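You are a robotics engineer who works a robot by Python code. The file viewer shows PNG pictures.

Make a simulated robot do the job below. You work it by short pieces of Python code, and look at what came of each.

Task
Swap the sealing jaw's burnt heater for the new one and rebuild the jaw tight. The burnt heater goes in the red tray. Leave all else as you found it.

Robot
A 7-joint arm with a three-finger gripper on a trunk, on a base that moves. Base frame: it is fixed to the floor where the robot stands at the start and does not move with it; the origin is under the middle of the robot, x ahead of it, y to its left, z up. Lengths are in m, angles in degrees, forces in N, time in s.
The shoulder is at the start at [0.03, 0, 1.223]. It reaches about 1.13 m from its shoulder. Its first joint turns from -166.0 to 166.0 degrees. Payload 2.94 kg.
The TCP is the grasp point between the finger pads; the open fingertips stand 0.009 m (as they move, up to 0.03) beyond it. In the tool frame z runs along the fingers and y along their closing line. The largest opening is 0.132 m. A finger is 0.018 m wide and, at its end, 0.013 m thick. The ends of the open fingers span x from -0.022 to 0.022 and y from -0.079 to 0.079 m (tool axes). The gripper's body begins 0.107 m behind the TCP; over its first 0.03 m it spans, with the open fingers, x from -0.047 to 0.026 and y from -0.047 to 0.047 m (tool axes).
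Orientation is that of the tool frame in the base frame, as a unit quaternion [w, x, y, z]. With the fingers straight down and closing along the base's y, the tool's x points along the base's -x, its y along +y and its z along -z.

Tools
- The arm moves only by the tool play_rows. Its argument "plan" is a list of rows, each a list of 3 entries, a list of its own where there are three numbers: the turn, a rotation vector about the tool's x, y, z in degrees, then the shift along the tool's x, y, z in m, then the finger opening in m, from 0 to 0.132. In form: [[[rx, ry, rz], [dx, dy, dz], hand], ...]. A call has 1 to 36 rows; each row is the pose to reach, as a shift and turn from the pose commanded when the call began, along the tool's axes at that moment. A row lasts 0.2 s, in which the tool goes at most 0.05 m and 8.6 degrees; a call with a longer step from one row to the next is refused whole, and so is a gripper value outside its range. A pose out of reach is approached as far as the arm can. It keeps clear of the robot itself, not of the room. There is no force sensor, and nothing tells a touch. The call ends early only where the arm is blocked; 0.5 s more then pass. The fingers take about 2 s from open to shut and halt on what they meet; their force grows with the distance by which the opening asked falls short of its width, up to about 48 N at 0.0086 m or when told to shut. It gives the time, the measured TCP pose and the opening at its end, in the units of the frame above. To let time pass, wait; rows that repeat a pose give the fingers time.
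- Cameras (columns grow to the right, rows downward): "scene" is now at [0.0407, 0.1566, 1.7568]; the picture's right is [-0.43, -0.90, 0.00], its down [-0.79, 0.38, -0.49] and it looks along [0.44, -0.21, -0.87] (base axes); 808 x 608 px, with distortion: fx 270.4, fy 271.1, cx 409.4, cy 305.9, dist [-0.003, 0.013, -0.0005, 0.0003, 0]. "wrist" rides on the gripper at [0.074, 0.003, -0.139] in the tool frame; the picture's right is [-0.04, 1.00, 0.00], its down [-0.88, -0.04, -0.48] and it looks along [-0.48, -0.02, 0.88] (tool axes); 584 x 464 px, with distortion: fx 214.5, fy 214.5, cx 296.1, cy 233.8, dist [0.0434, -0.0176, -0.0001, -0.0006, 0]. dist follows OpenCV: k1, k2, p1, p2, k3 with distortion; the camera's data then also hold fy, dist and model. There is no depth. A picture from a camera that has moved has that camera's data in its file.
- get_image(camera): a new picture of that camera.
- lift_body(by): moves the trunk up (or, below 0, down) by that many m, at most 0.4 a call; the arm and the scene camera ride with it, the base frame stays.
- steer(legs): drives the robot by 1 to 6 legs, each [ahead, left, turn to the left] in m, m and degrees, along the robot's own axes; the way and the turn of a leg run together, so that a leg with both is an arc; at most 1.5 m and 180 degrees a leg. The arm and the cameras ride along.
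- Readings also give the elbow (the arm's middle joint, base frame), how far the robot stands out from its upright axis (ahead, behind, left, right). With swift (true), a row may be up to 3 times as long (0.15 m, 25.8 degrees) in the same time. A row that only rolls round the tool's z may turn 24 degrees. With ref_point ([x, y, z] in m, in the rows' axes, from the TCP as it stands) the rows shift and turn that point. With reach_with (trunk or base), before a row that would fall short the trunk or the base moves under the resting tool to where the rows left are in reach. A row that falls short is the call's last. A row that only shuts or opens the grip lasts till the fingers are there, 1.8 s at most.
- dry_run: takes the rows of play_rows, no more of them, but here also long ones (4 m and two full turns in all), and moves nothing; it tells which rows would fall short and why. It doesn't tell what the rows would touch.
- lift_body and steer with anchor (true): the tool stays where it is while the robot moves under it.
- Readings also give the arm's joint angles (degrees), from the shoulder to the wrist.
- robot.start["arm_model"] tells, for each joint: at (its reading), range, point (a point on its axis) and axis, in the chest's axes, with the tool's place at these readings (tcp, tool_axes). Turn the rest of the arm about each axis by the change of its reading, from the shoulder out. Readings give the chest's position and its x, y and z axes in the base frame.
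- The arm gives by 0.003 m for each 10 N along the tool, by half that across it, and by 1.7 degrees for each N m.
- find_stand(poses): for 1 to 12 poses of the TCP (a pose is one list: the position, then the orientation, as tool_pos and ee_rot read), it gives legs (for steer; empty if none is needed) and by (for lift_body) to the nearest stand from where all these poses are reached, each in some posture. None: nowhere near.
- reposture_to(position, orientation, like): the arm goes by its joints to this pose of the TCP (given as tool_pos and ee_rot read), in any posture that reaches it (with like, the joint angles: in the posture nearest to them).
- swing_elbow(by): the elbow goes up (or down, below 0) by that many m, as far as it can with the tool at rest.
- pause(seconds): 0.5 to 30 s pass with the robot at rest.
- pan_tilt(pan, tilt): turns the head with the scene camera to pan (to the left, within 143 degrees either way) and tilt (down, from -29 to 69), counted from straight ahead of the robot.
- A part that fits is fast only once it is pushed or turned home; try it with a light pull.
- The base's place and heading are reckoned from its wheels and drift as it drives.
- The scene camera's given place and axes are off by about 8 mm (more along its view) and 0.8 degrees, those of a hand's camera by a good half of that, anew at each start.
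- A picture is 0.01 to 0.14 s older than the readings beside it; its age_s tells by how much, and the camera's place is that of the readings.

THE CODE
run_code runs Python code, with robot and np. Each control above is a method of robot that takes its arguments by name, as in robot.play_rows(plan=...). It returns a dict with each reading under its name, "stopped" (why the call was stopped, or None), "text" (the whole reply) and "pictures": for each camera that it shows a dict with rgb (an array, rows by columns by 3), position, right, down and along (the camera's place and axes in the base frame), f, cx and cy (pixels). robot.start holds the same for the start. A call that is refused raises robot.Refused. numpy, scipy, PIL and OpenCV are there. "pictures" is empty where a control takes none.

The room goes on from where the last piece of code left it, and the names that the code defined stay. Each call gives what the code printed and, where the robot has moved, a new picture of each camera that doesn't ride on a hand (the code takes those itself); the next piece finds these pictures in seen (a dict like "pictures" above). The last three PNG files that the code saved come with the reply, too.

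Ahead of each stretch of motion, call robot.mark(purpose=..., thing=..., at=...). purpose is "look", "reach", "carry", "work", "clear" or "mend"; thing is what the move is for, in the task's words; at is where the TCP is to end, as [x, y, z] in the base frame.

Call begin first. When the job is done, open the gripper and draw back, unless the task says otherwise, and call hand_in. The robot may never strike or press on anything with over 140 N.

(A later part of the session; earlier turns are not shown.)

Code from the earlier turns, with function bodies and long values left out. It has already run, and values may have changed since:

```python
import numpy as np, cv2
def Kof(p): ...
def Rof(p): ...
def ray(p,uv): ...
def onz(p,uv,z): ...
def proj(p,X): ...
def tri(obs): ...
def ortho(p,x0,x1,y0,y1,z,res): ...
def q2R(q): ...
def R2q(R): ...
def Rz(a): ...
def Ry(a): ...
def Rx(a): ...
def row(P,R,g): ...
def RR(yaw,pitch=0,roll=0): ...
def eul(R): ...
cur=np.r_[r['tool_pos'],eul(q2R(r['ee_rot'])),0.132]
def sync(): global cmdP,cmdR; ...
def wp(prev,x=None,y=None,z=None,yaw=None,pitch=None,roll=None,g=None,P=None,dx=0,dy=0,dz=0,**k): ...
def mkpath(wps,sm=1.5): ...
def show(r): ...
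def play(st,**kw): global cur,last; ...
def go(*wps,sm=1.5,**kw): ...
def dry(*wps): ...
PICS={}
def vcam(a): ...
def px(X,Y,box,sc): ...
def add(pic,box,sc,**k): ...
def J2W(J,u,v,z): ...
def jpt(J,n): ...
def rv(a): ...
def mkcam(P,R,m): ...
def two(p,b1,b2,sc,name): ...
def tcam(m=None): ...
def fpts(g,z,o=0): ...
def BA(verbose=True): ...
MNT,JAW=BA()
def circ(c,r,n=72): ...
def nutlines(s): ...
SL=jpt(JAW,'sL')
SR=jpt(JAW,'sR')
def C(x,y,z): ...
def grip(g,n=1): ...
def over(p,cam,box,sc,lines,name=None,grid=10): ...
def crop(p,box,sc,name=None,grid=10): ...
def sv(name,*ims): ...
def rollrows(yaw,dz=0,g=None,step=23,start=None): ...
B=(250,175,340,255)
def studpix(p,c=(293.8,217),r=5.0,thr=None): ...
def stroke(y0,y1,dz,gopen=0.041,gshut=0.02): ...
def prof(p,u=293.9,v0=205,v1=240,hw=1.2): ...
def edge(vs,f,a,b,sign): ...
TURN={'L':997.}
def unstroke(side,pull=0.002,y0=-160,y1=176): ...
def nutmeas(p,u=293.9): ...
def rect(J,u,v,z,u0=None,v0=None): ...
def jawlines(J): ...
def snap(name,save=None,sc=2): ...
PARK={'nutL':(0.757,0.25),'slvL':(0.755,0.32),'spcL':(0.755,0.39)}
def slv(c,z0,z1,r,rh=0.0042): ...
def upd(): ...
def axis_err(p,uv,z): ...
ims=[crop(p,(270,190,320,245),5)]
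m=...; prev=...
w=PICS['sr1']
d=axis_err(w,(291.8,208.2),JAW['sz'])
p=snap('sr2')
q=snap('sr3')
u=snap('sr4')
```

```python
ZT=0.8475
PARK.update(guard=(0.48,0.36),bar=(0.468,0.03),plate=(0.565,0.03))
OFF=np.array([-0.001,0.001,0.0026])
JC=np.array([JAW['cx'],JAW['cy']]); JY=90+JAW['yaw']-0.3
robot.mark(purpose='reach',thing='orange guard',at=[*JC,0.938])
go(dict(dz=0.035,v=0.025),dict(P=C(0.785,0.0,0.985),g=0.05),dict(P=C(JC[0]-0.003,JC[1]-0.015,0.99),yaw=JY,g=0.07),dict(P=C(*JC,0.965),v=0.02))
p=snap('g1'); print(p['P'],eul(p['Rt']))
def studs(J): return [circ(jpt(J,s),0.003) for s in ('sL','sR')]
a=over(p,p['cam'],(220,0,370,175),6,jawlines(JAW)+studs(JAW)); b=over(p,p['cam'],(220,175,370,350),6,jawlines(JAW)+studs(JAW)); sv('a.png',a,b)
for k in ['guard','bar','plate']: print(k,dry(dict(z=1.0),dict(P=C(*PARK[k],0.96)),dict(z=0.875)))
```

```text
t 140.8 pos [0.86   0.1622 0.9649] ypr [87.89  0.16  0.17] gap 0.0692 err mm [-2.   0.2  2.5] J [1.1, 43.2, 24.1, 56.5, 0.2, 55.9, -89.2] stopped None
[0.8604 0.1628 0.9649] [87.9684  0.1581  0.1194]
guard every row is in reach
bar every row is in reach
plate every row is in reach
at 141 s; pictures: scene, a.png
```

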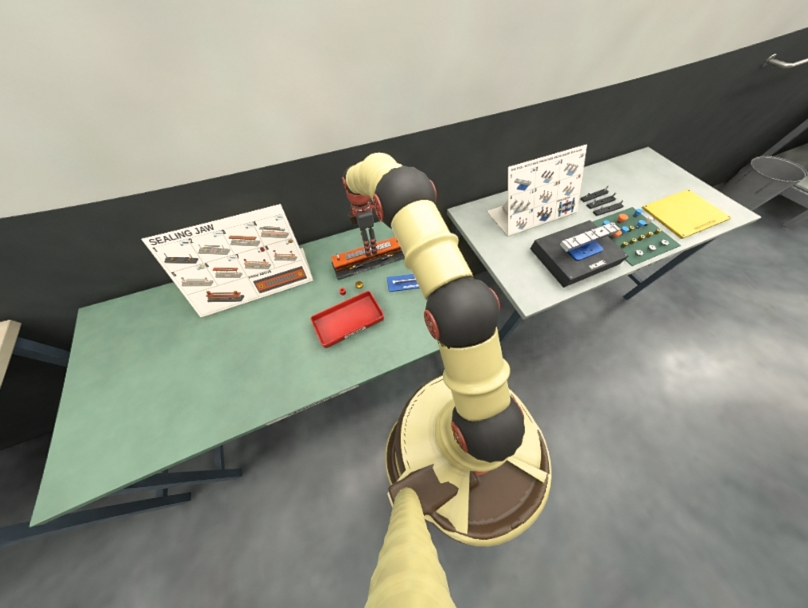

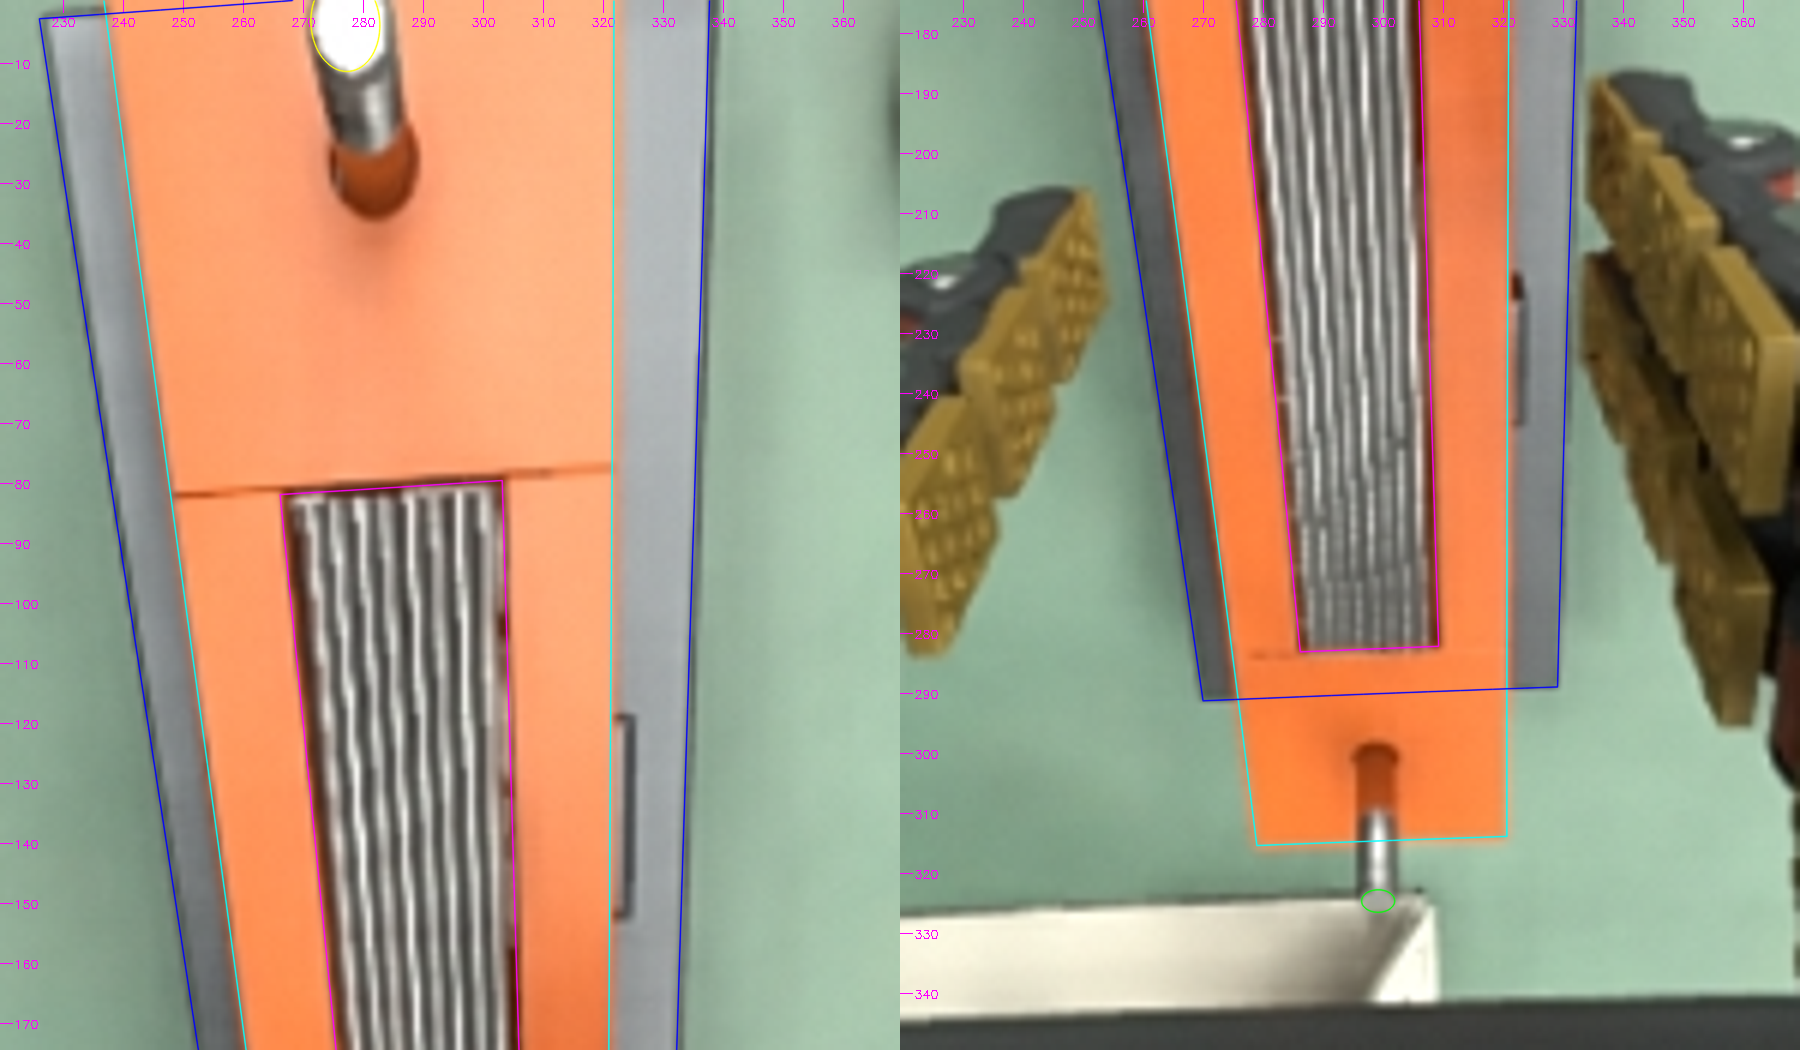

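```python
GU=-0.004   # grip this far along the jaw from its middle
GP=J2W(JAW,GU,0,0.938); print(GP)
e=upd()
go(dict(P=list(GP-e),yaw=cur[3]+(90+JAW['yaw']-87.97),g=0.064,v=0.014))
grip(0.043)
p=snap('g2'); print(p['P'],eul(p['Rt']))
robot.mark(purpose='carry',thing='orange guard',at=[*PARK['guard'],0.878])
go(dict(dz=0.058,v=0.011))
q=snap('g3'); print(q['P'],eul(q['Rt']))
sv('a.png',crop(p,(200,0,390,350),3,grid=20),crop(q,(200,0,390,350),3,grid=20))
```

```text
[0.8609 0.159  0.938 ]
t 141.9 pos [0.8615 0.159  0.938 ] ypr [87.89  0.24  0.25] gap 0.0645 err mm [-1.   0.8  2.5] J [1.3, 45.2, 24.6, 55.8, 0.1, 54.2, -89.3] stopped None
t 143.1 pos [0.8606 0.1583 0.9389] ypr [88.06 -0.01  0.32] gap 0.0536 err mm [-1.9  0.1  3.4] J [1.4, 45.3, 24.5, 55.7, 0.1, 54.4, -89.4] stopped None
[0.8606 0.1576 0.9386] [88.0349  0.0417  0.3326]
t 144.8 pos [0.8619 0.1602 0.9946] ypr [88.06  0.08  0.24] gap 0.0536 err mm [-0.6  2.   1.1] J [1.3, 41.8, 22.8, 56.6, 0.1, 58.6, -89.3] stopped None
[0.8614 0.1597 0.995 ] [88.0246  0.0314  0.2458]
at 145 s; pictures: scene, a.png
```

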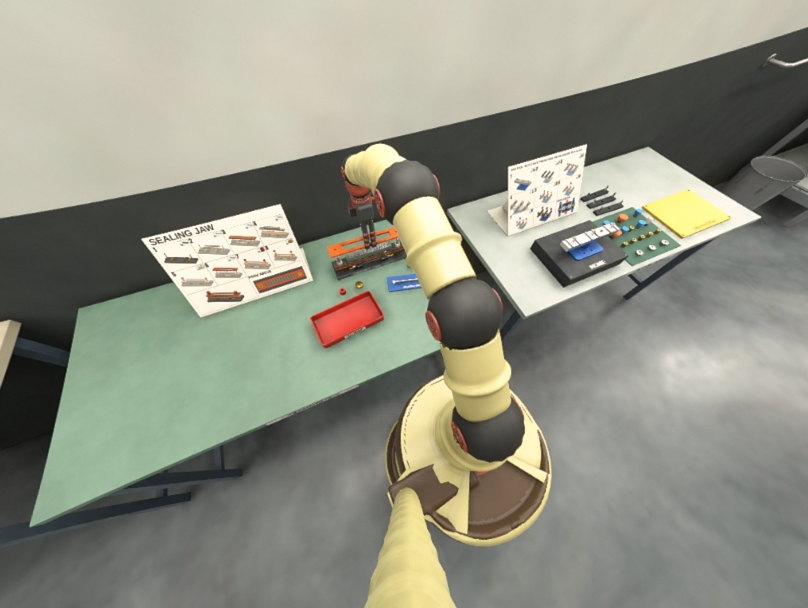

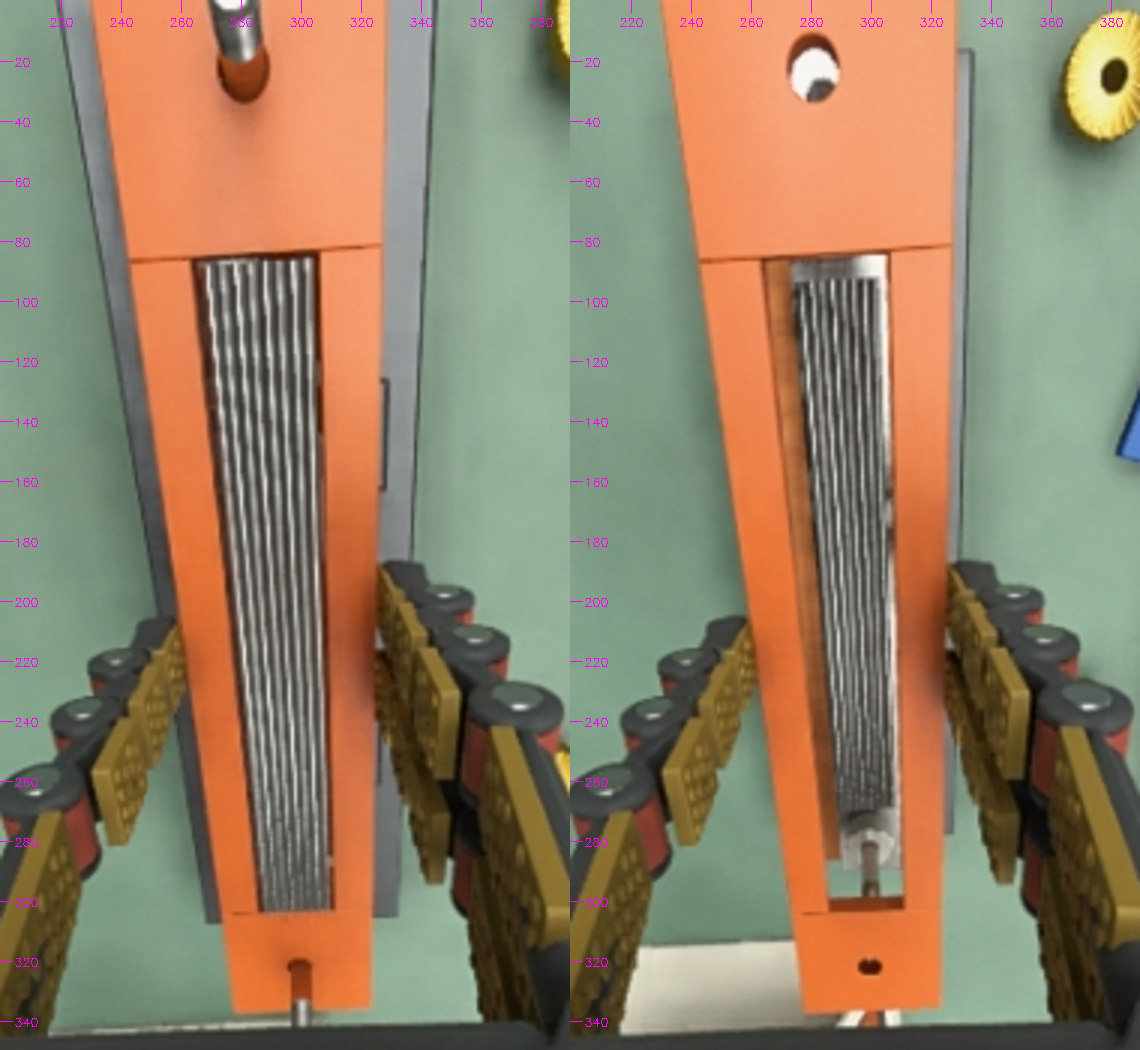

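```python
def offs(x,y): return np.array([-0.0008,0.0008,0.0027+0.008*(x-0.86)])
def C(x,y,z): return list(np.array([x,y,z])-offs(x,y))
x,y=PARK['guard']
go(dict(P=C(0.80,0.18,1.0),v=0.035),dict(P=C(x+0.02,y-0.01,0.965)),dict(P=C(x,y,0.90),v=0.03),dict(P=C(x,y,0.8795),v=0.008))
p=snap('g4','a.png'); print(p['P'],eul(p['Rt']))
```

```text
t 148.2 pos [0.4797 0.3602 0.8818] ypr [88.06 -0.01  0.32] gap 0.0536 err mm [-1.1  1.   2. ] J [-26.5, 7.1, 49.9, 104.5, 0.4, 18.6, -61.8] stopped None
[0.4795 0.3603 0.8823] [88.0056  0.0122  0.3251]
at 148 s; pictures: scene, a.png
```

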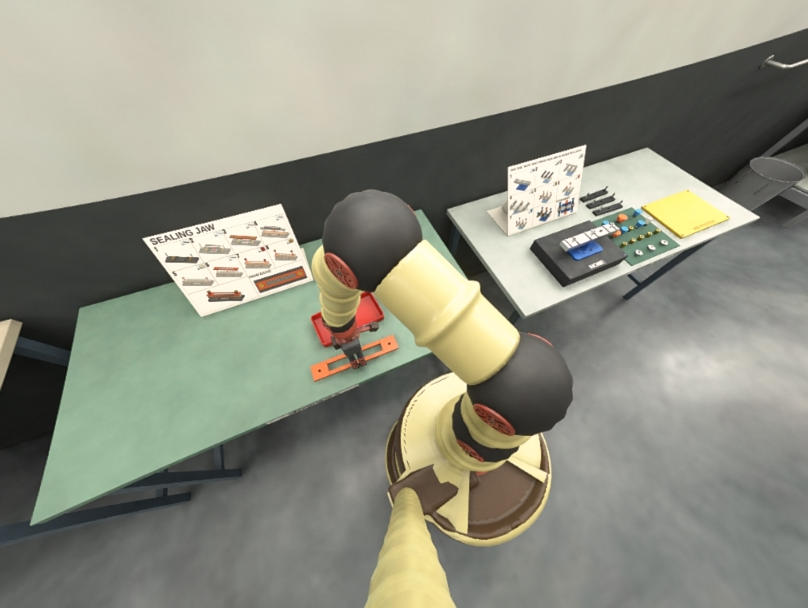

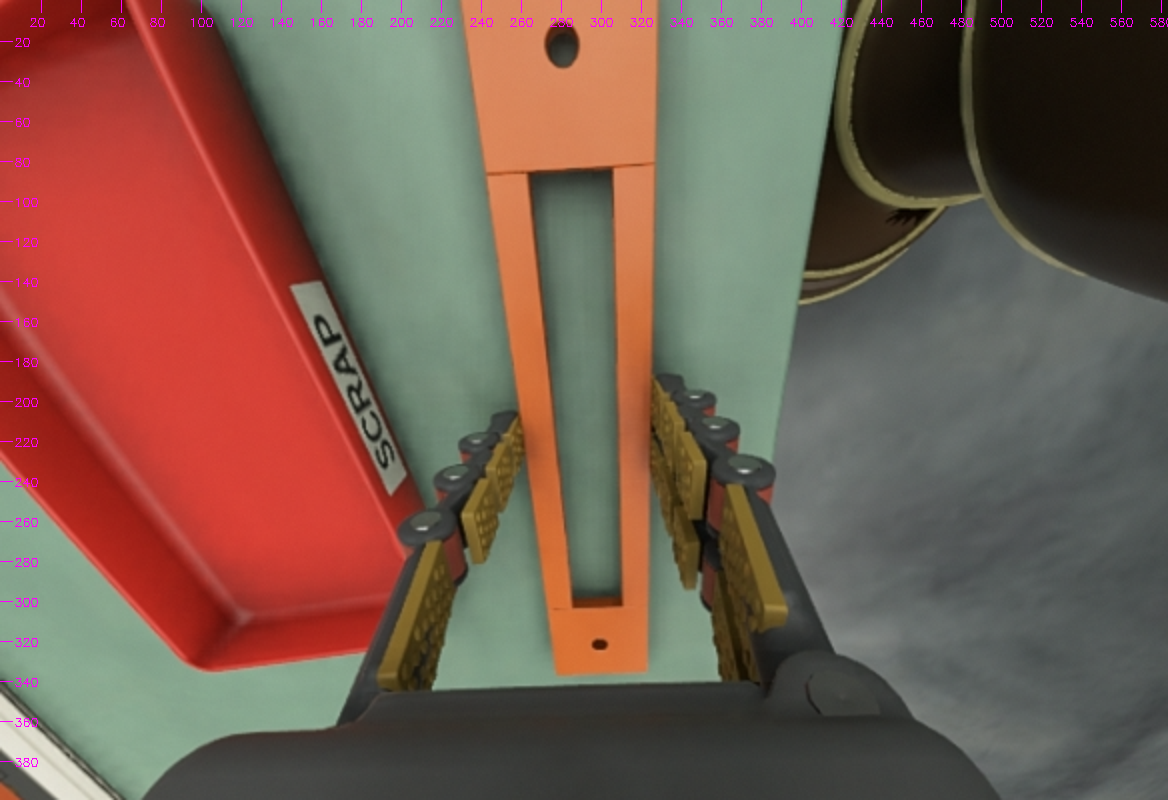

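```python
go(dict(dz=-0.0035,n=1),sm=1)
p=snap('g5'); print(p['P'])
grip(0.068)
q=snap('g6'); print(q['P'])
robot.mark(purpose='reach',thing='left white spacer',at=[SL[0],SL[1],0.93])
go(dict(dz=0.035,v=0.025),dict(P=C(0.54,0.35,0.96),g=0.06),dict(P=C(0.80,0.30,0.995),yaw=70,g=0.04),dict(P=C(SL[0],SL[1],0.992),yaw=60,g=0.038,v=0.03))
w=snap('sp1','b.png'); print(w['P'])
sv('a.png',crop(p,(200,0,390,350),3,grid=20),crop(q,(200,0,390,350),3,grid=20))
over(w,w['cam'],(240,140,350,240),9,slv(SL,0.8965,0.9077,0.009),'c.png');
```

```text
t 148.9 pos [0.479  0.3594 0.8809] ypr [87.89 -0.    0.16] gap 0.0536 err mm [-1.8  0.2  4.6] J [-26.6, 7.4, 50.1, 104.3, 0.2, 18.0, -61.5] stopped None
[0.4787 0.3597 0.8804]
t 149.7 pos [0.4804 0.3599 0.878 ] ypr [87.89 -0.08  0.08] gap 0.0677 err mm [-0.4  0.7  1.7] J [-26.6, 7.6, 50.1, 104.2, 0.0, 18.0, -61.4] stopped None
[0.4806 0.3599 0.8786]
t 152.8 pos [0.8635 0.2884 0.9921] ypr [60.    0.07  0.36] gap 0.0388 err mm [-2.3  0.9  2.8] J [-8.4, 43.8, 21.8, 54.8, 0.3, 59.4, -51.8] stopped None
[0.8624 0.2884 0.992 ]
at 153 s; pictures: scene, b.png, a.png, c.png
```

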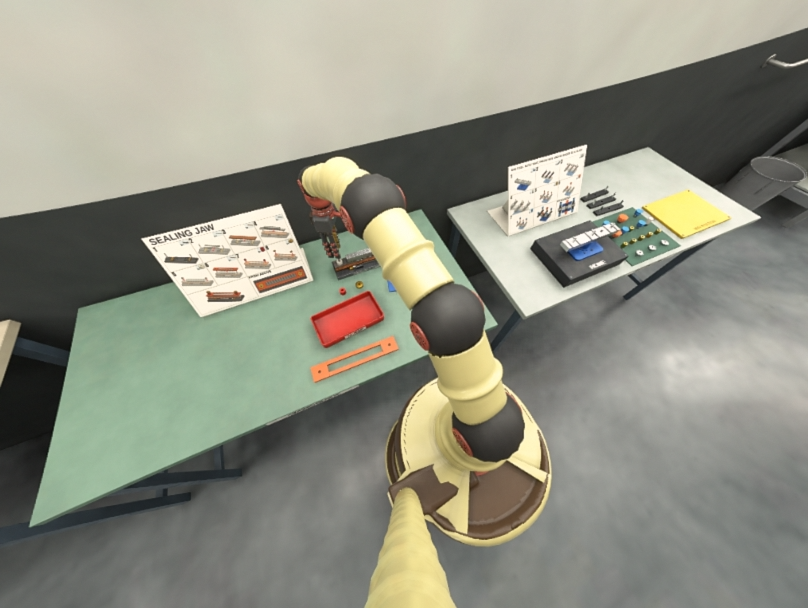

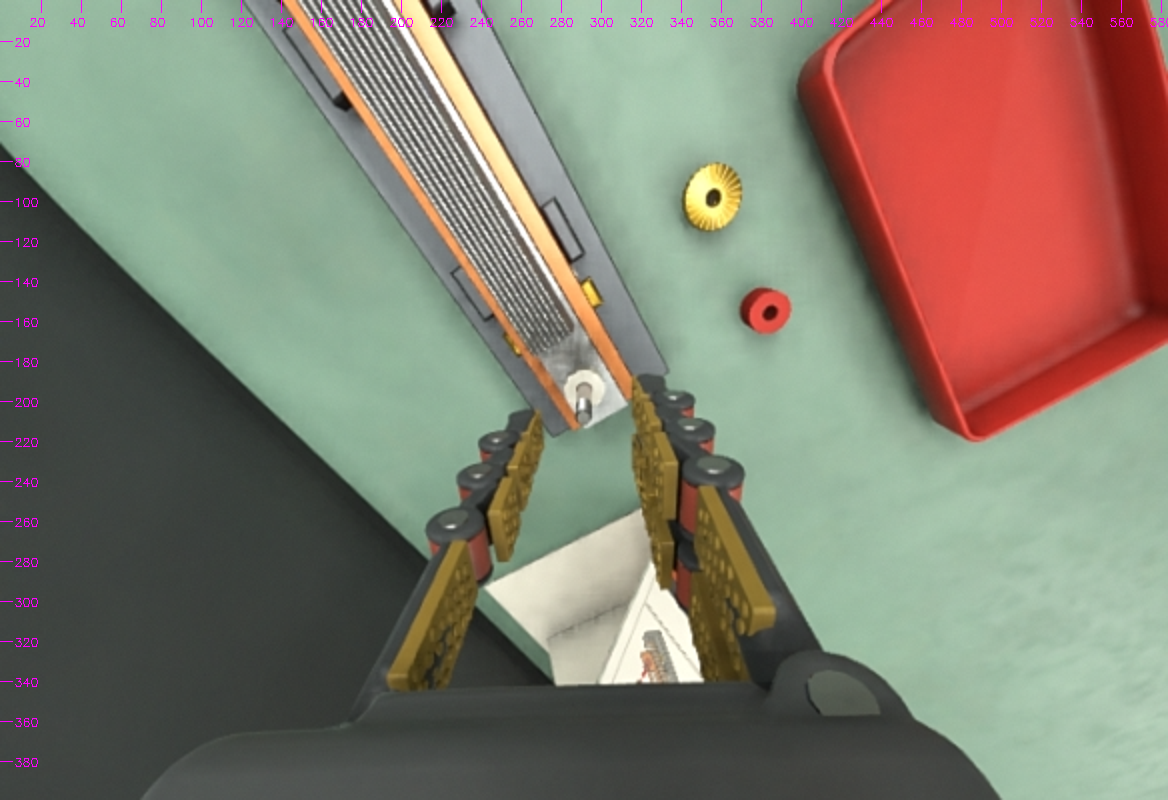

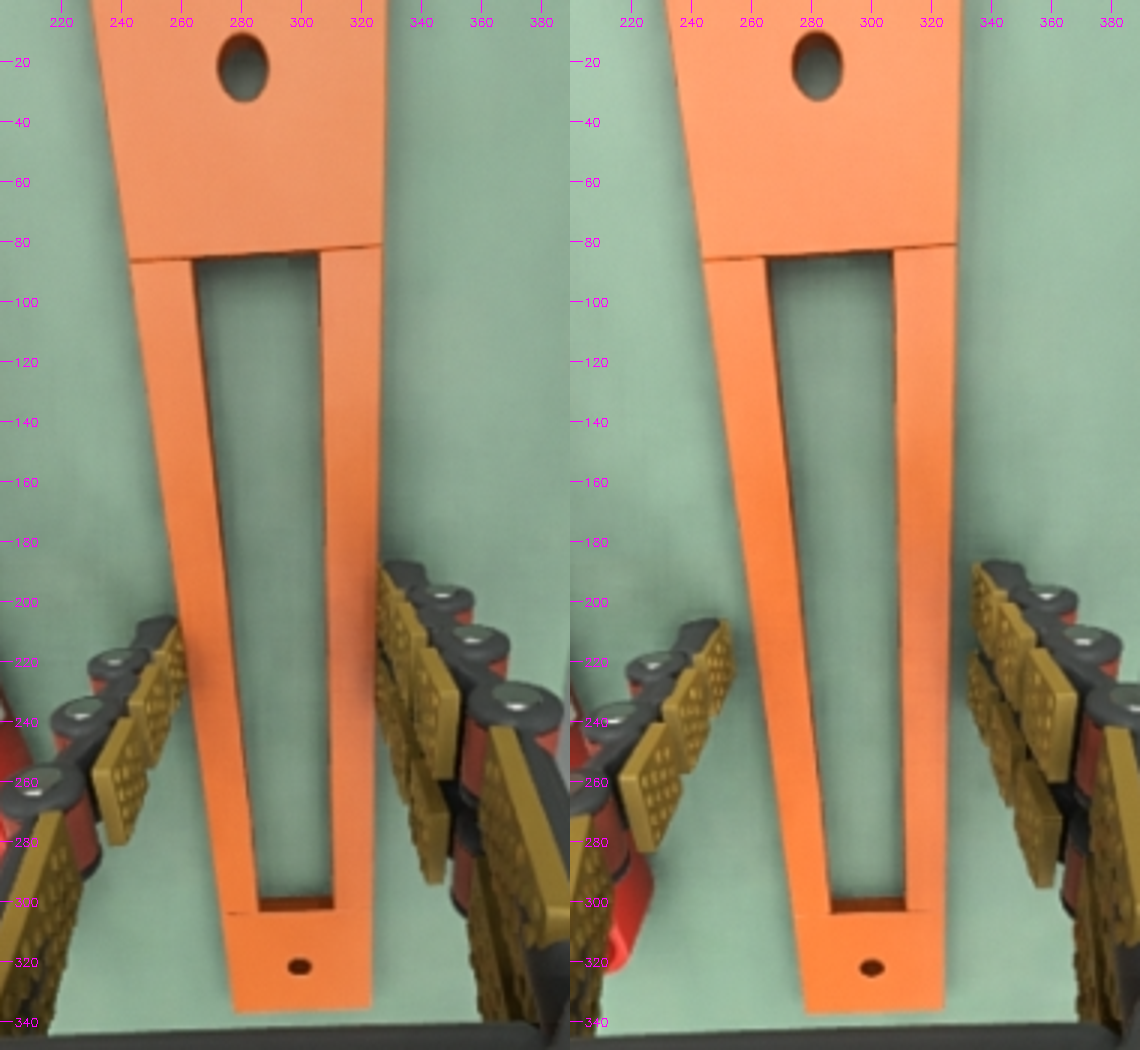

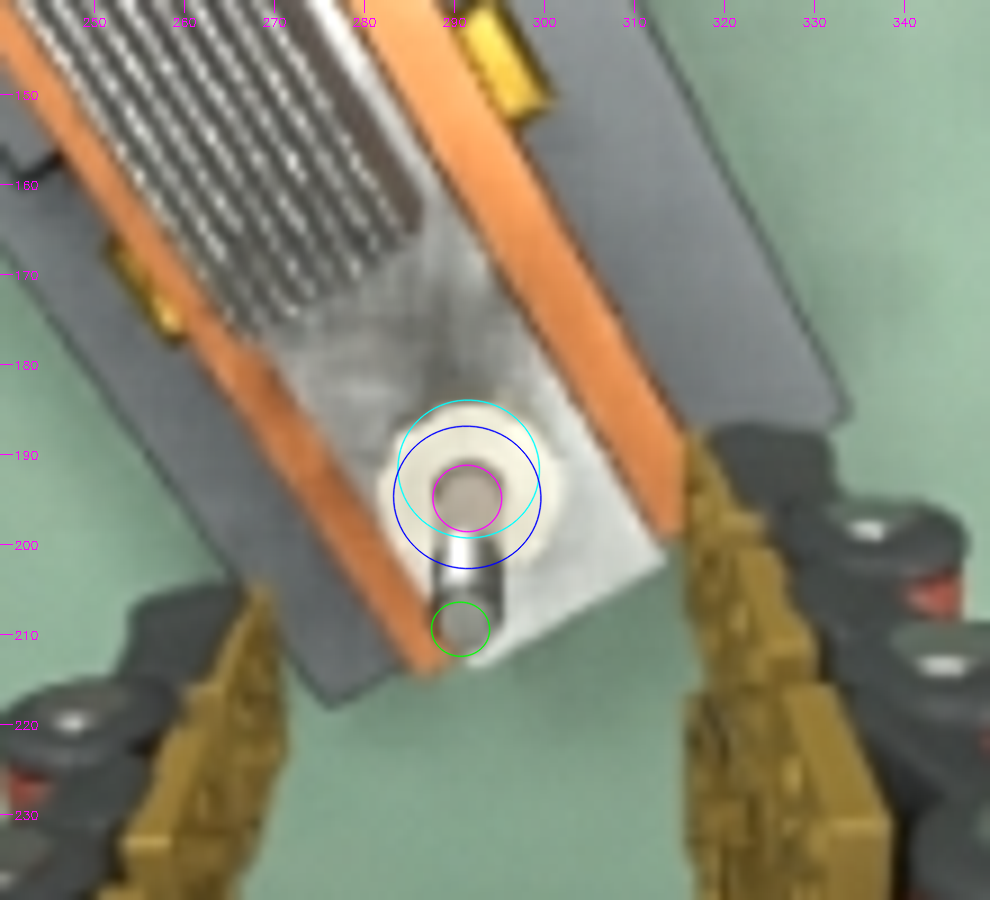

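```python
def W2J(X,J=None):
    J=J or JAW; a=Rz(-J['yaw'])@(np.array(X)-[J['cx'],J['cy'],0]); return np.array([a[1],a[0],a[2]])
w=PICS['sp1']
X,rr=tri([(w['cam'],(313.3,201.7)),(PICS['w1']['cam'],px(536,160,(500,340),12)),(PICS['n1']['cam'],px(349,168,(220,130),5))]); print(W2J(X),rr)
X,rr=tri([(w['cam'],(292.3,213.5)),(PICS['n1']['cam'],px(466,209,(220,130),5))]); print(W2J(X),rr)
g3=PICS['g3']
a=over(g3,g3['cam'],(270,255,325,310),14,slv(SL,0.896,0.9077,0.0115)+[rect(JAW,0.15,0.016,0.896)])
b=over(w,w['cam'],(265,165,320,220),14,slv(SL,0.896,0.9077,0.0115)+[rect(JAW,0.15,0.016,0.896)]); sv('a.png',a,b)
```

```text
[ 0.1484 -0.0151  0.8959] [array([-0.6, -0.3]), array([0.1, 0.2]), array([-0.3, -0.6])]
[0.1485 0.0144 0.8973] [array([-0.9,  0.4]), array([-0.9, -0.5])]
at 153 s; pictures: a.png
```

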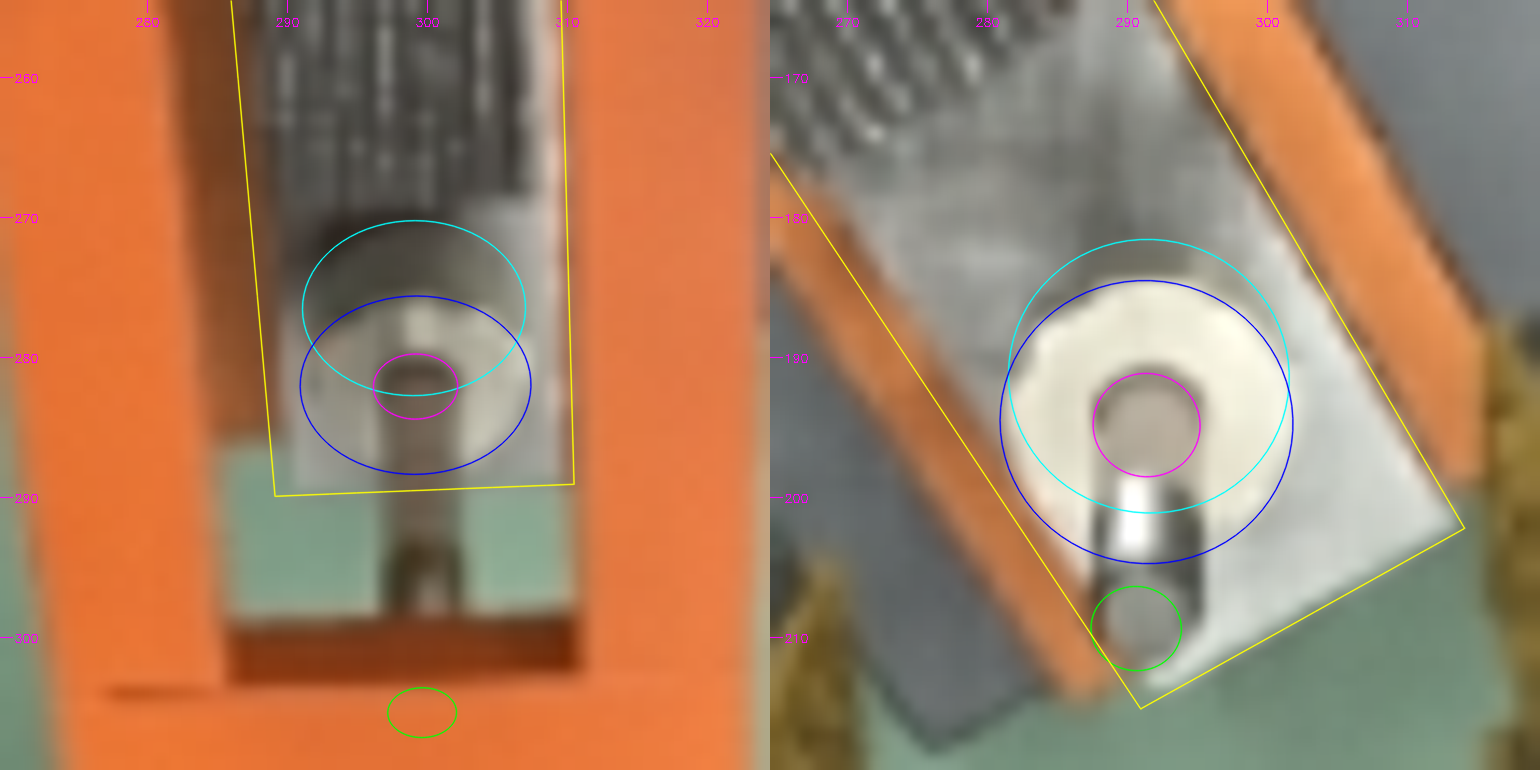

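```python
def offs(x,y): return np.array([-0.001,0.0008,0.0022+0.002*(x-0.76)+(0.0003 if x>0.82 else 0)])
d=axis_err(w,(290.7,209.3),JAW['sz']); print(d)
go(dict(dx=d[0]*0.8,dy=d[1]*0.8,z=0.96,yaw=84,v=0.02),dict(z=0.9275-0.0027,g=0.035,v=0.016))
p0=snap('sp2'); print(p0['P'])
grip(0.016)
p=snap('sp3'); print(p['P'])
robot.mark(purpose='carry',thing='left white spacer',at=[*PARK['spcL'],0.88])
go(dict(dz=0.066,v=0.016),dict(P=C(0.785,0.365,0.985),yaw=88),dict(P=C(*PARK['spcL'],0.902),v=0.035),dict(P=C(*PARK['spcL'],0.8803),v=0.01))
q=snap('sp4'); print(q['P'])
sv('a.png',crop(p0,B,6),crop(p,B,6),crop(q,B,6))
```

```text
[ 0.0027 -0.0003  0.    ]
t 154.7 pos [0.865  0.288  0.9269] ypr [84.16  0.16  0.01] gap 0.0355 err mm [-2.9  0.7  2.1] J [-8.4, 48.4, 23.1, 53.3, 0.3, 54.9, -75.9] stopped None
[0.8651 0.2875 0.9268]
t 155.8 pos [0.8647 0.2877 0.9267] ypr [84.16  0.08  0.09] gap 0.0206 err mm [-3.2  0.4  1.9] J [-8.4, 48.6, 23.0, 53.1, 0.2, 55.1, -75.9] stopped None
[0.8655 0.2874 0.9275]
t 158.9 pos [0.753  0.3902 0.8812] ypr [88.22 -0.    0.  ] gap 0.0206 err mm [-3.   1.   3.1] J [-18.4, 37.3, 34.3, 66.0, 0.1, 42.0, -69.8] stopped None
[0.7523 0.3895 0.8811]
at 159 s; pictures: scene, a.png
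```

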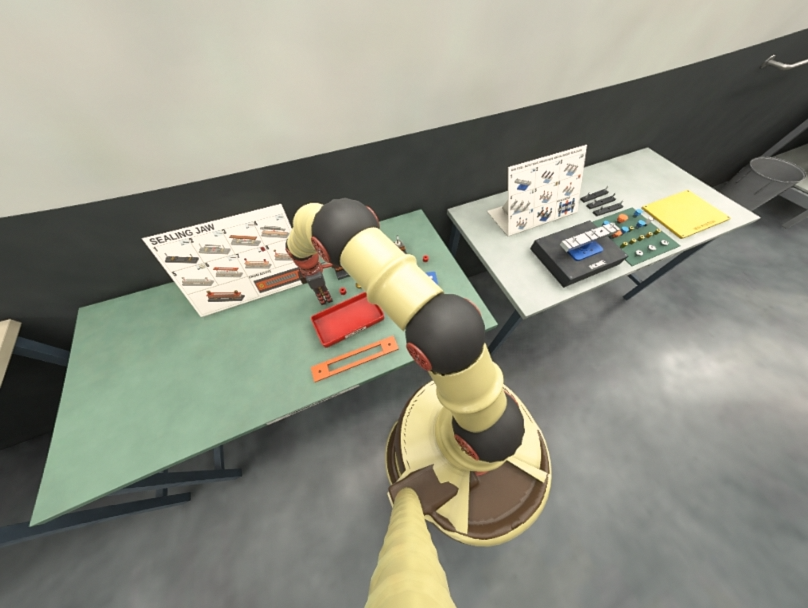

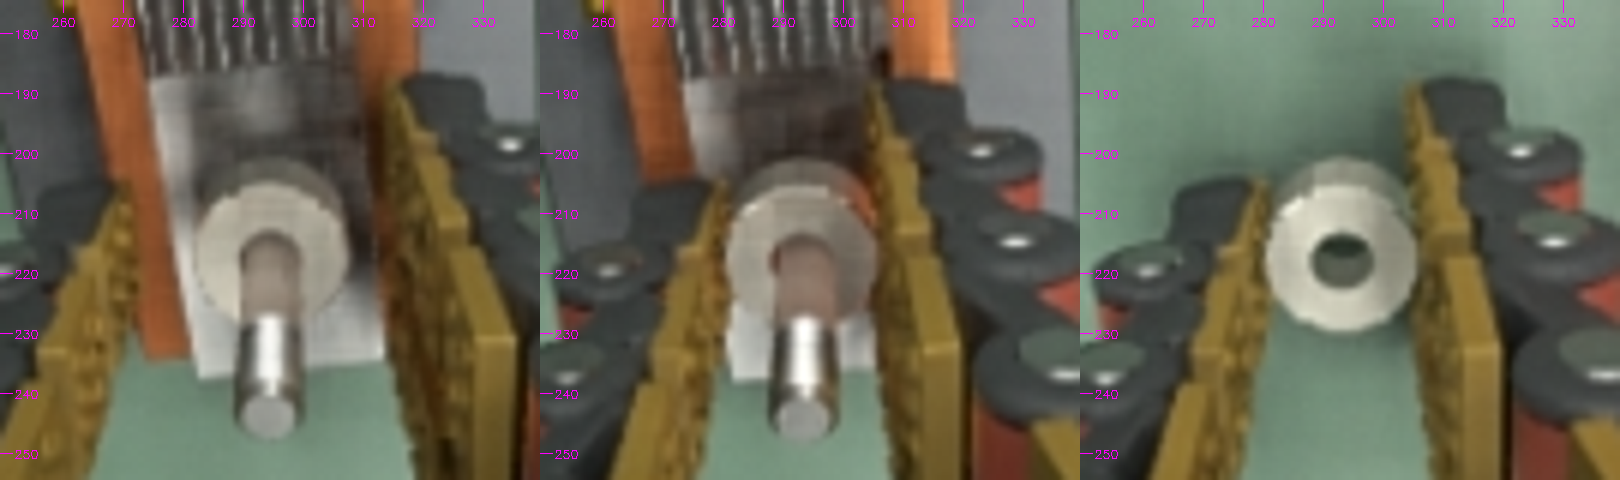

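```python
a=wp(cur,dz=-0.0012); play([a,wp(a,g=0.035)])
q=snap('sp5'); print(q['P'])
robot.mark(purpose='reach',thing='right white spacer',at=[SR[0],SR[1],0.9275])
go(dict(dz=0.035,v=0.025),dict(P=C(0.765,0.34,0.985)),dict(P=C(SR[0]-0.006,SR[1]+0.02,0.995)),dict(P=C(SR[0],SR[1],0.985),v=0.025))
w=snap('sq1','b.png'); print(w['P'])
sv('a.png',crop(q,B,8),over(w,w['cam'],B,8,slv(SR,0.8955,0.9077,0.0108)))
```

```text
t 159.9 pos [0.7536 0.3898 0.881 ] ypr [88.22 -0.08  0.08] gap 0.0346 err mm [-2.4  0.6  4.1] J [-18.4, 37.6, 34.2, 65.8, 0.1, 42.1, -69.8] stopped None
[0.7532 0.3902 0.8802]
t 163.7 pos [0.8574 0.0397 0.9859] ypr [88.22 -0.    0.  ] gap 0.0346 err mm [-0.7  2.8  3.6] J [10.5, 43.1, 23.4, 54.5, 0.1, 58.7, -98.7] stopped None
[0.8562 0.0392 0.9857]
at 164 s; pictures: scene, b.png, a.png
```

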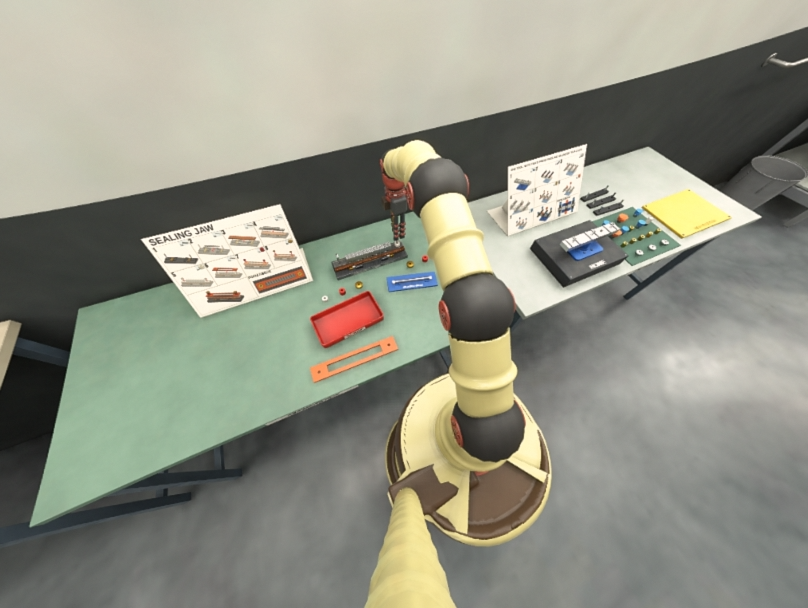

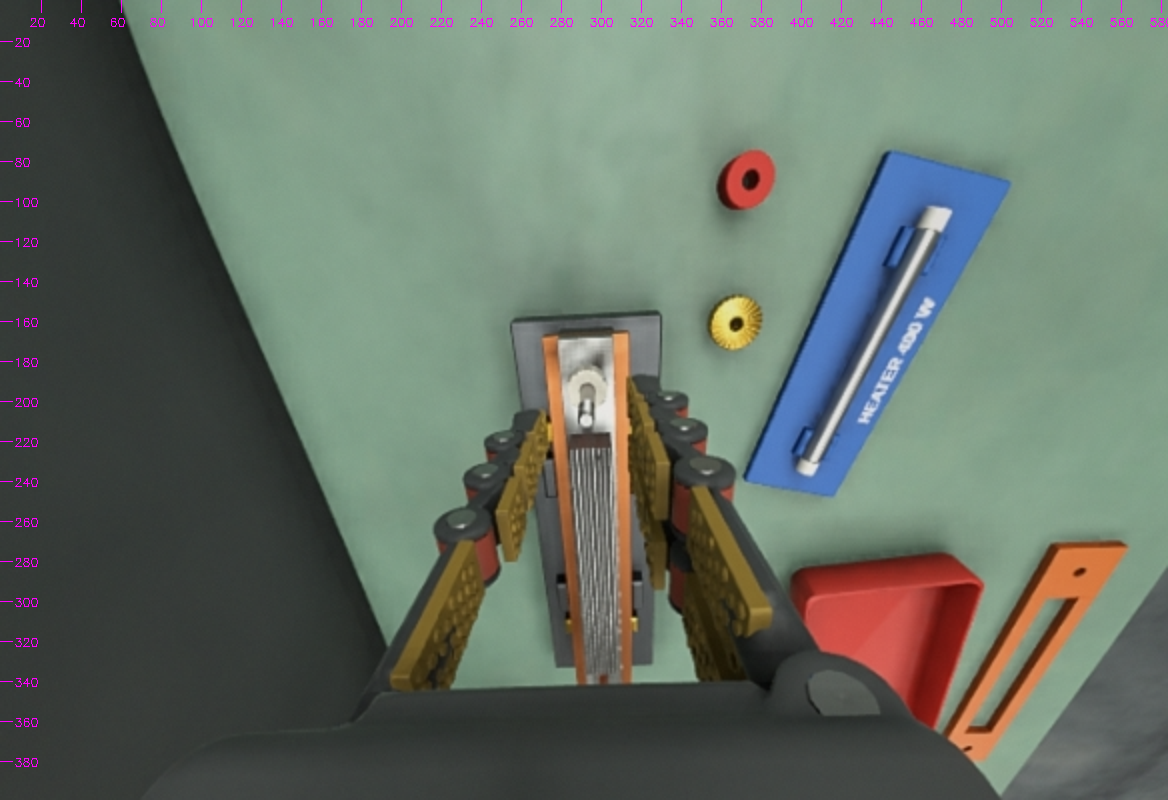

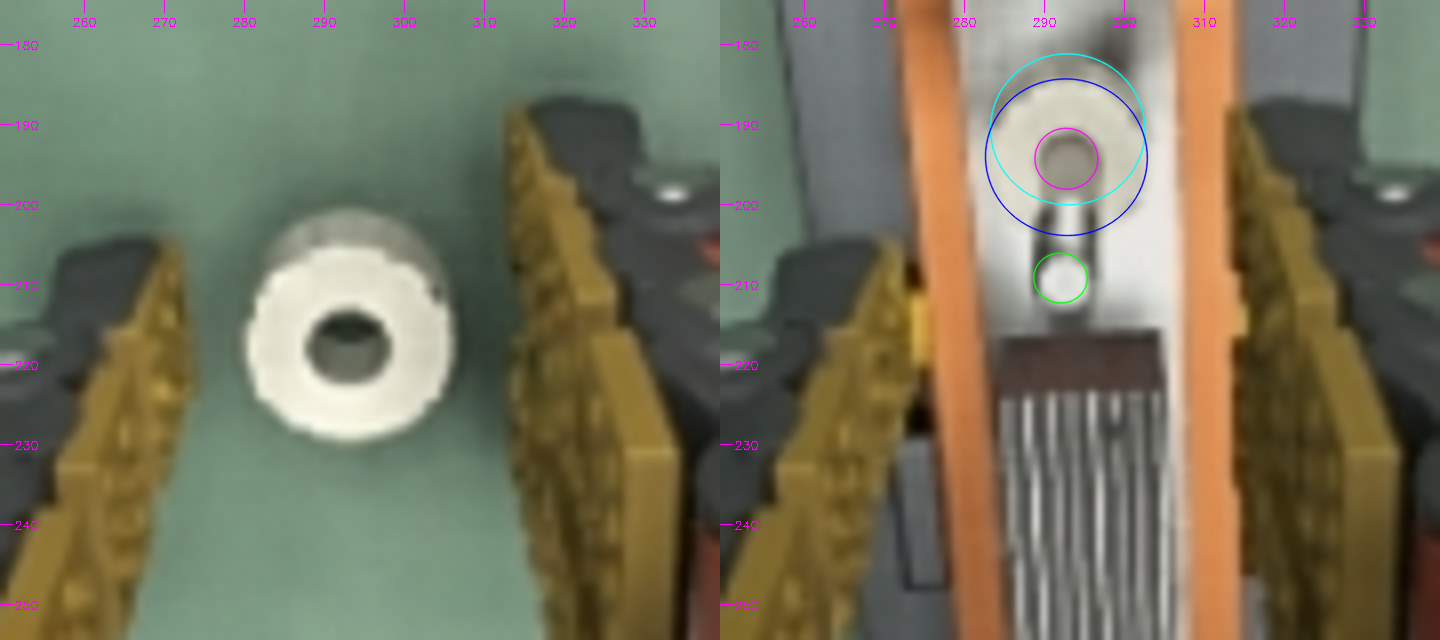

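```python
d=axis_err(w,(292.4,209.8),JAW['sz']); print(d)
go(dict(dx=d[0]*0.8,dy=d[1]*0.8,z=0.96,v=0.02),dict(z=0.9275-0.0027,v=0.016))
grip(0.015)
p=snap('sq3'); print(p['P'])
robot.mark(purpose='carry',thing='right white spacer',at=[*PARK['spcR'],0.88])
x,y=PARK['spcR']
go(dict(dz=0.066,v=0.016),dict(P=C(x+0.003,y+0.02,0.985),v=0.035),dict(P=C(x,y,0.902),v=0.035),dict(P=C(x,y,0.8795),v=0.01))
q=snap('sq4'); print(q['P'])
sv('a.png',crop(p,B,6),crop(q,B,6))
```

```text
[ 0.0006 -0.0009  0.    ]
t 165.0 pos [0.8587 0.0385 0.9276] ypr [88.22 -0.    0.16] gap 0.0346 err mm [0.1 2.3 2.8] J [10.5, 47.3, 24.7, 53.1, 0.2, 54.6, -98.8] stopped None
t 166.0 pos [0.8578 0.0381 0.9269] ypr [88.22 -0.    0.16] gap 0.0202 err mm [-0.8  1.9  2.1] J [10.5, 47.3, 24.7, 53.2, 0.2, 54.6, -98.8] stopped None
[0.857  0.0378 0.9264]
t 168.9 pos [ 0.846  -0.0638  0.879 ] ypr [88.22  0.08  0.08] gap 0.0202 err mm [0.  2.  2.2] J [18.2, 53.8, 23.4, 49.0, 0.2, 53.6, -106.5] stopped None
[ 0.8453 -0.0647  0.8795]
at 169 s; pictures: scene, a.png
```

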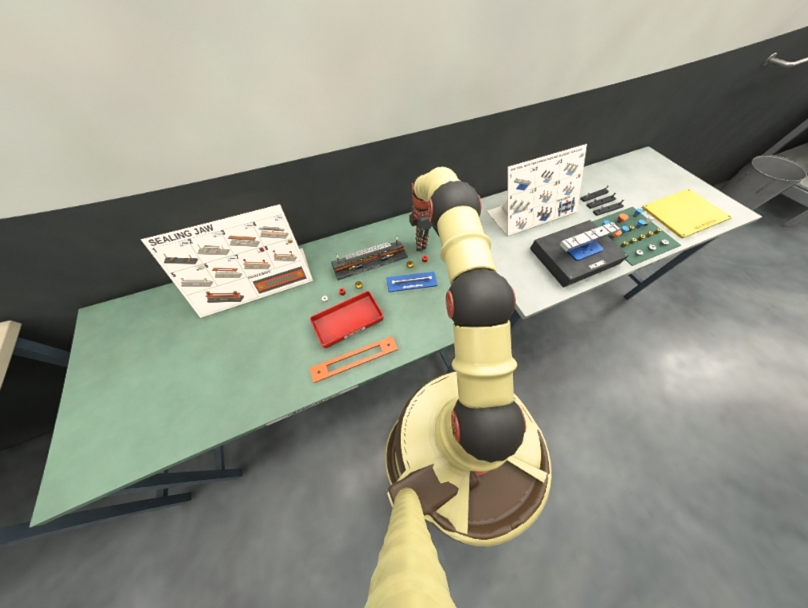

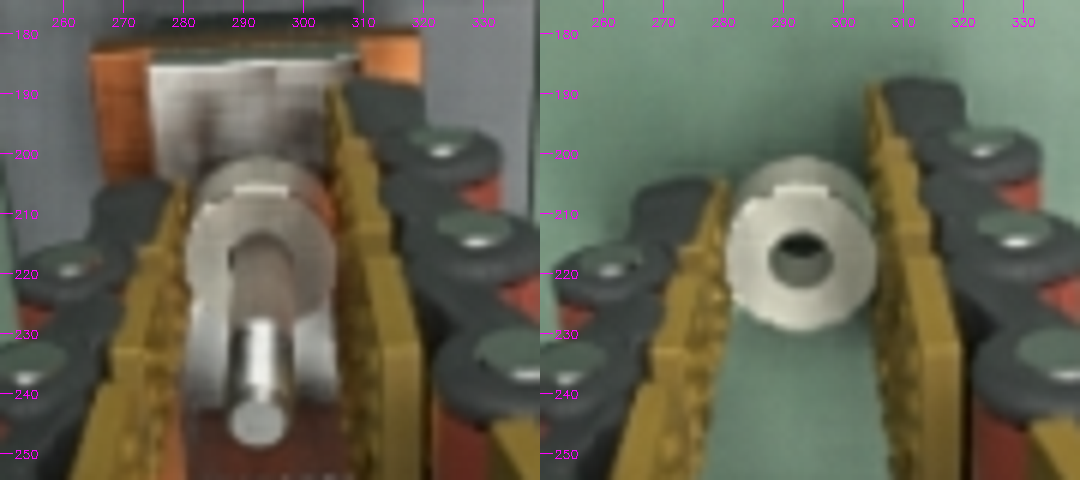

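```python
grip(0.035)
q=snap('sq5'); print(q['P'])
robot.mark(purpose='reach',thing='ribbed sealing bar',at=[*JC,0.9275])
go(dict(dz=0.035,v=0.025),dict(P=C(0.84,-0.045,0.99),g=0.04),dict(P=C(JC[0]-0.003,JC[1]-0.025,0.995)),dict(P=C(*JC,0.955),v=0.02))
p=snap('b1'); print(p['P'],eul(p['Rt']))
def barlines(J): return [rect(J,0.149,0.015,0.8955),rect(J,J['bu'],J['bv'],J['bz']),rect(J,0.095,0.012,0.915),rect(J,J['cu'],J['cv'],J['cz'])]
def longview(p,lines,name,cam=None):
    cam=cam or p['cam']
    a=over(p,cam,(220,0,370,175),6,lines); b=over(p,cam,(220,175,370,350),6,lines); sv(name,a,b)
longview(p,barlines(JAW)+studs(JAW),'a.png')
```

```text
t 170.1 pos [ 0.8457 -0.0641  0.8791] ypr [88.22 -0.    0.16] gap 0.0343 err mm [-0.3  1.7  2.3] J [18.2, 53.8, 23.4, 49.0, 0.2, 53.6, -106.5] stopped None
[ 0.8449 -0.065   0.8796]
t 173.5 pos [0.8627 0.1632 0.9548] ypr [88.22  0.16  0.16] gap 0.0396 err mm [0.7 1.  2.5] J [1.1, 44.1, 24.3, 56.0, 0.2, 55.5, -89.4] stopped None
[0.8616 0.163  0.9544] [88.2037  0.2147  0.2186]
at 174 s; pictures: scene, a.png
```

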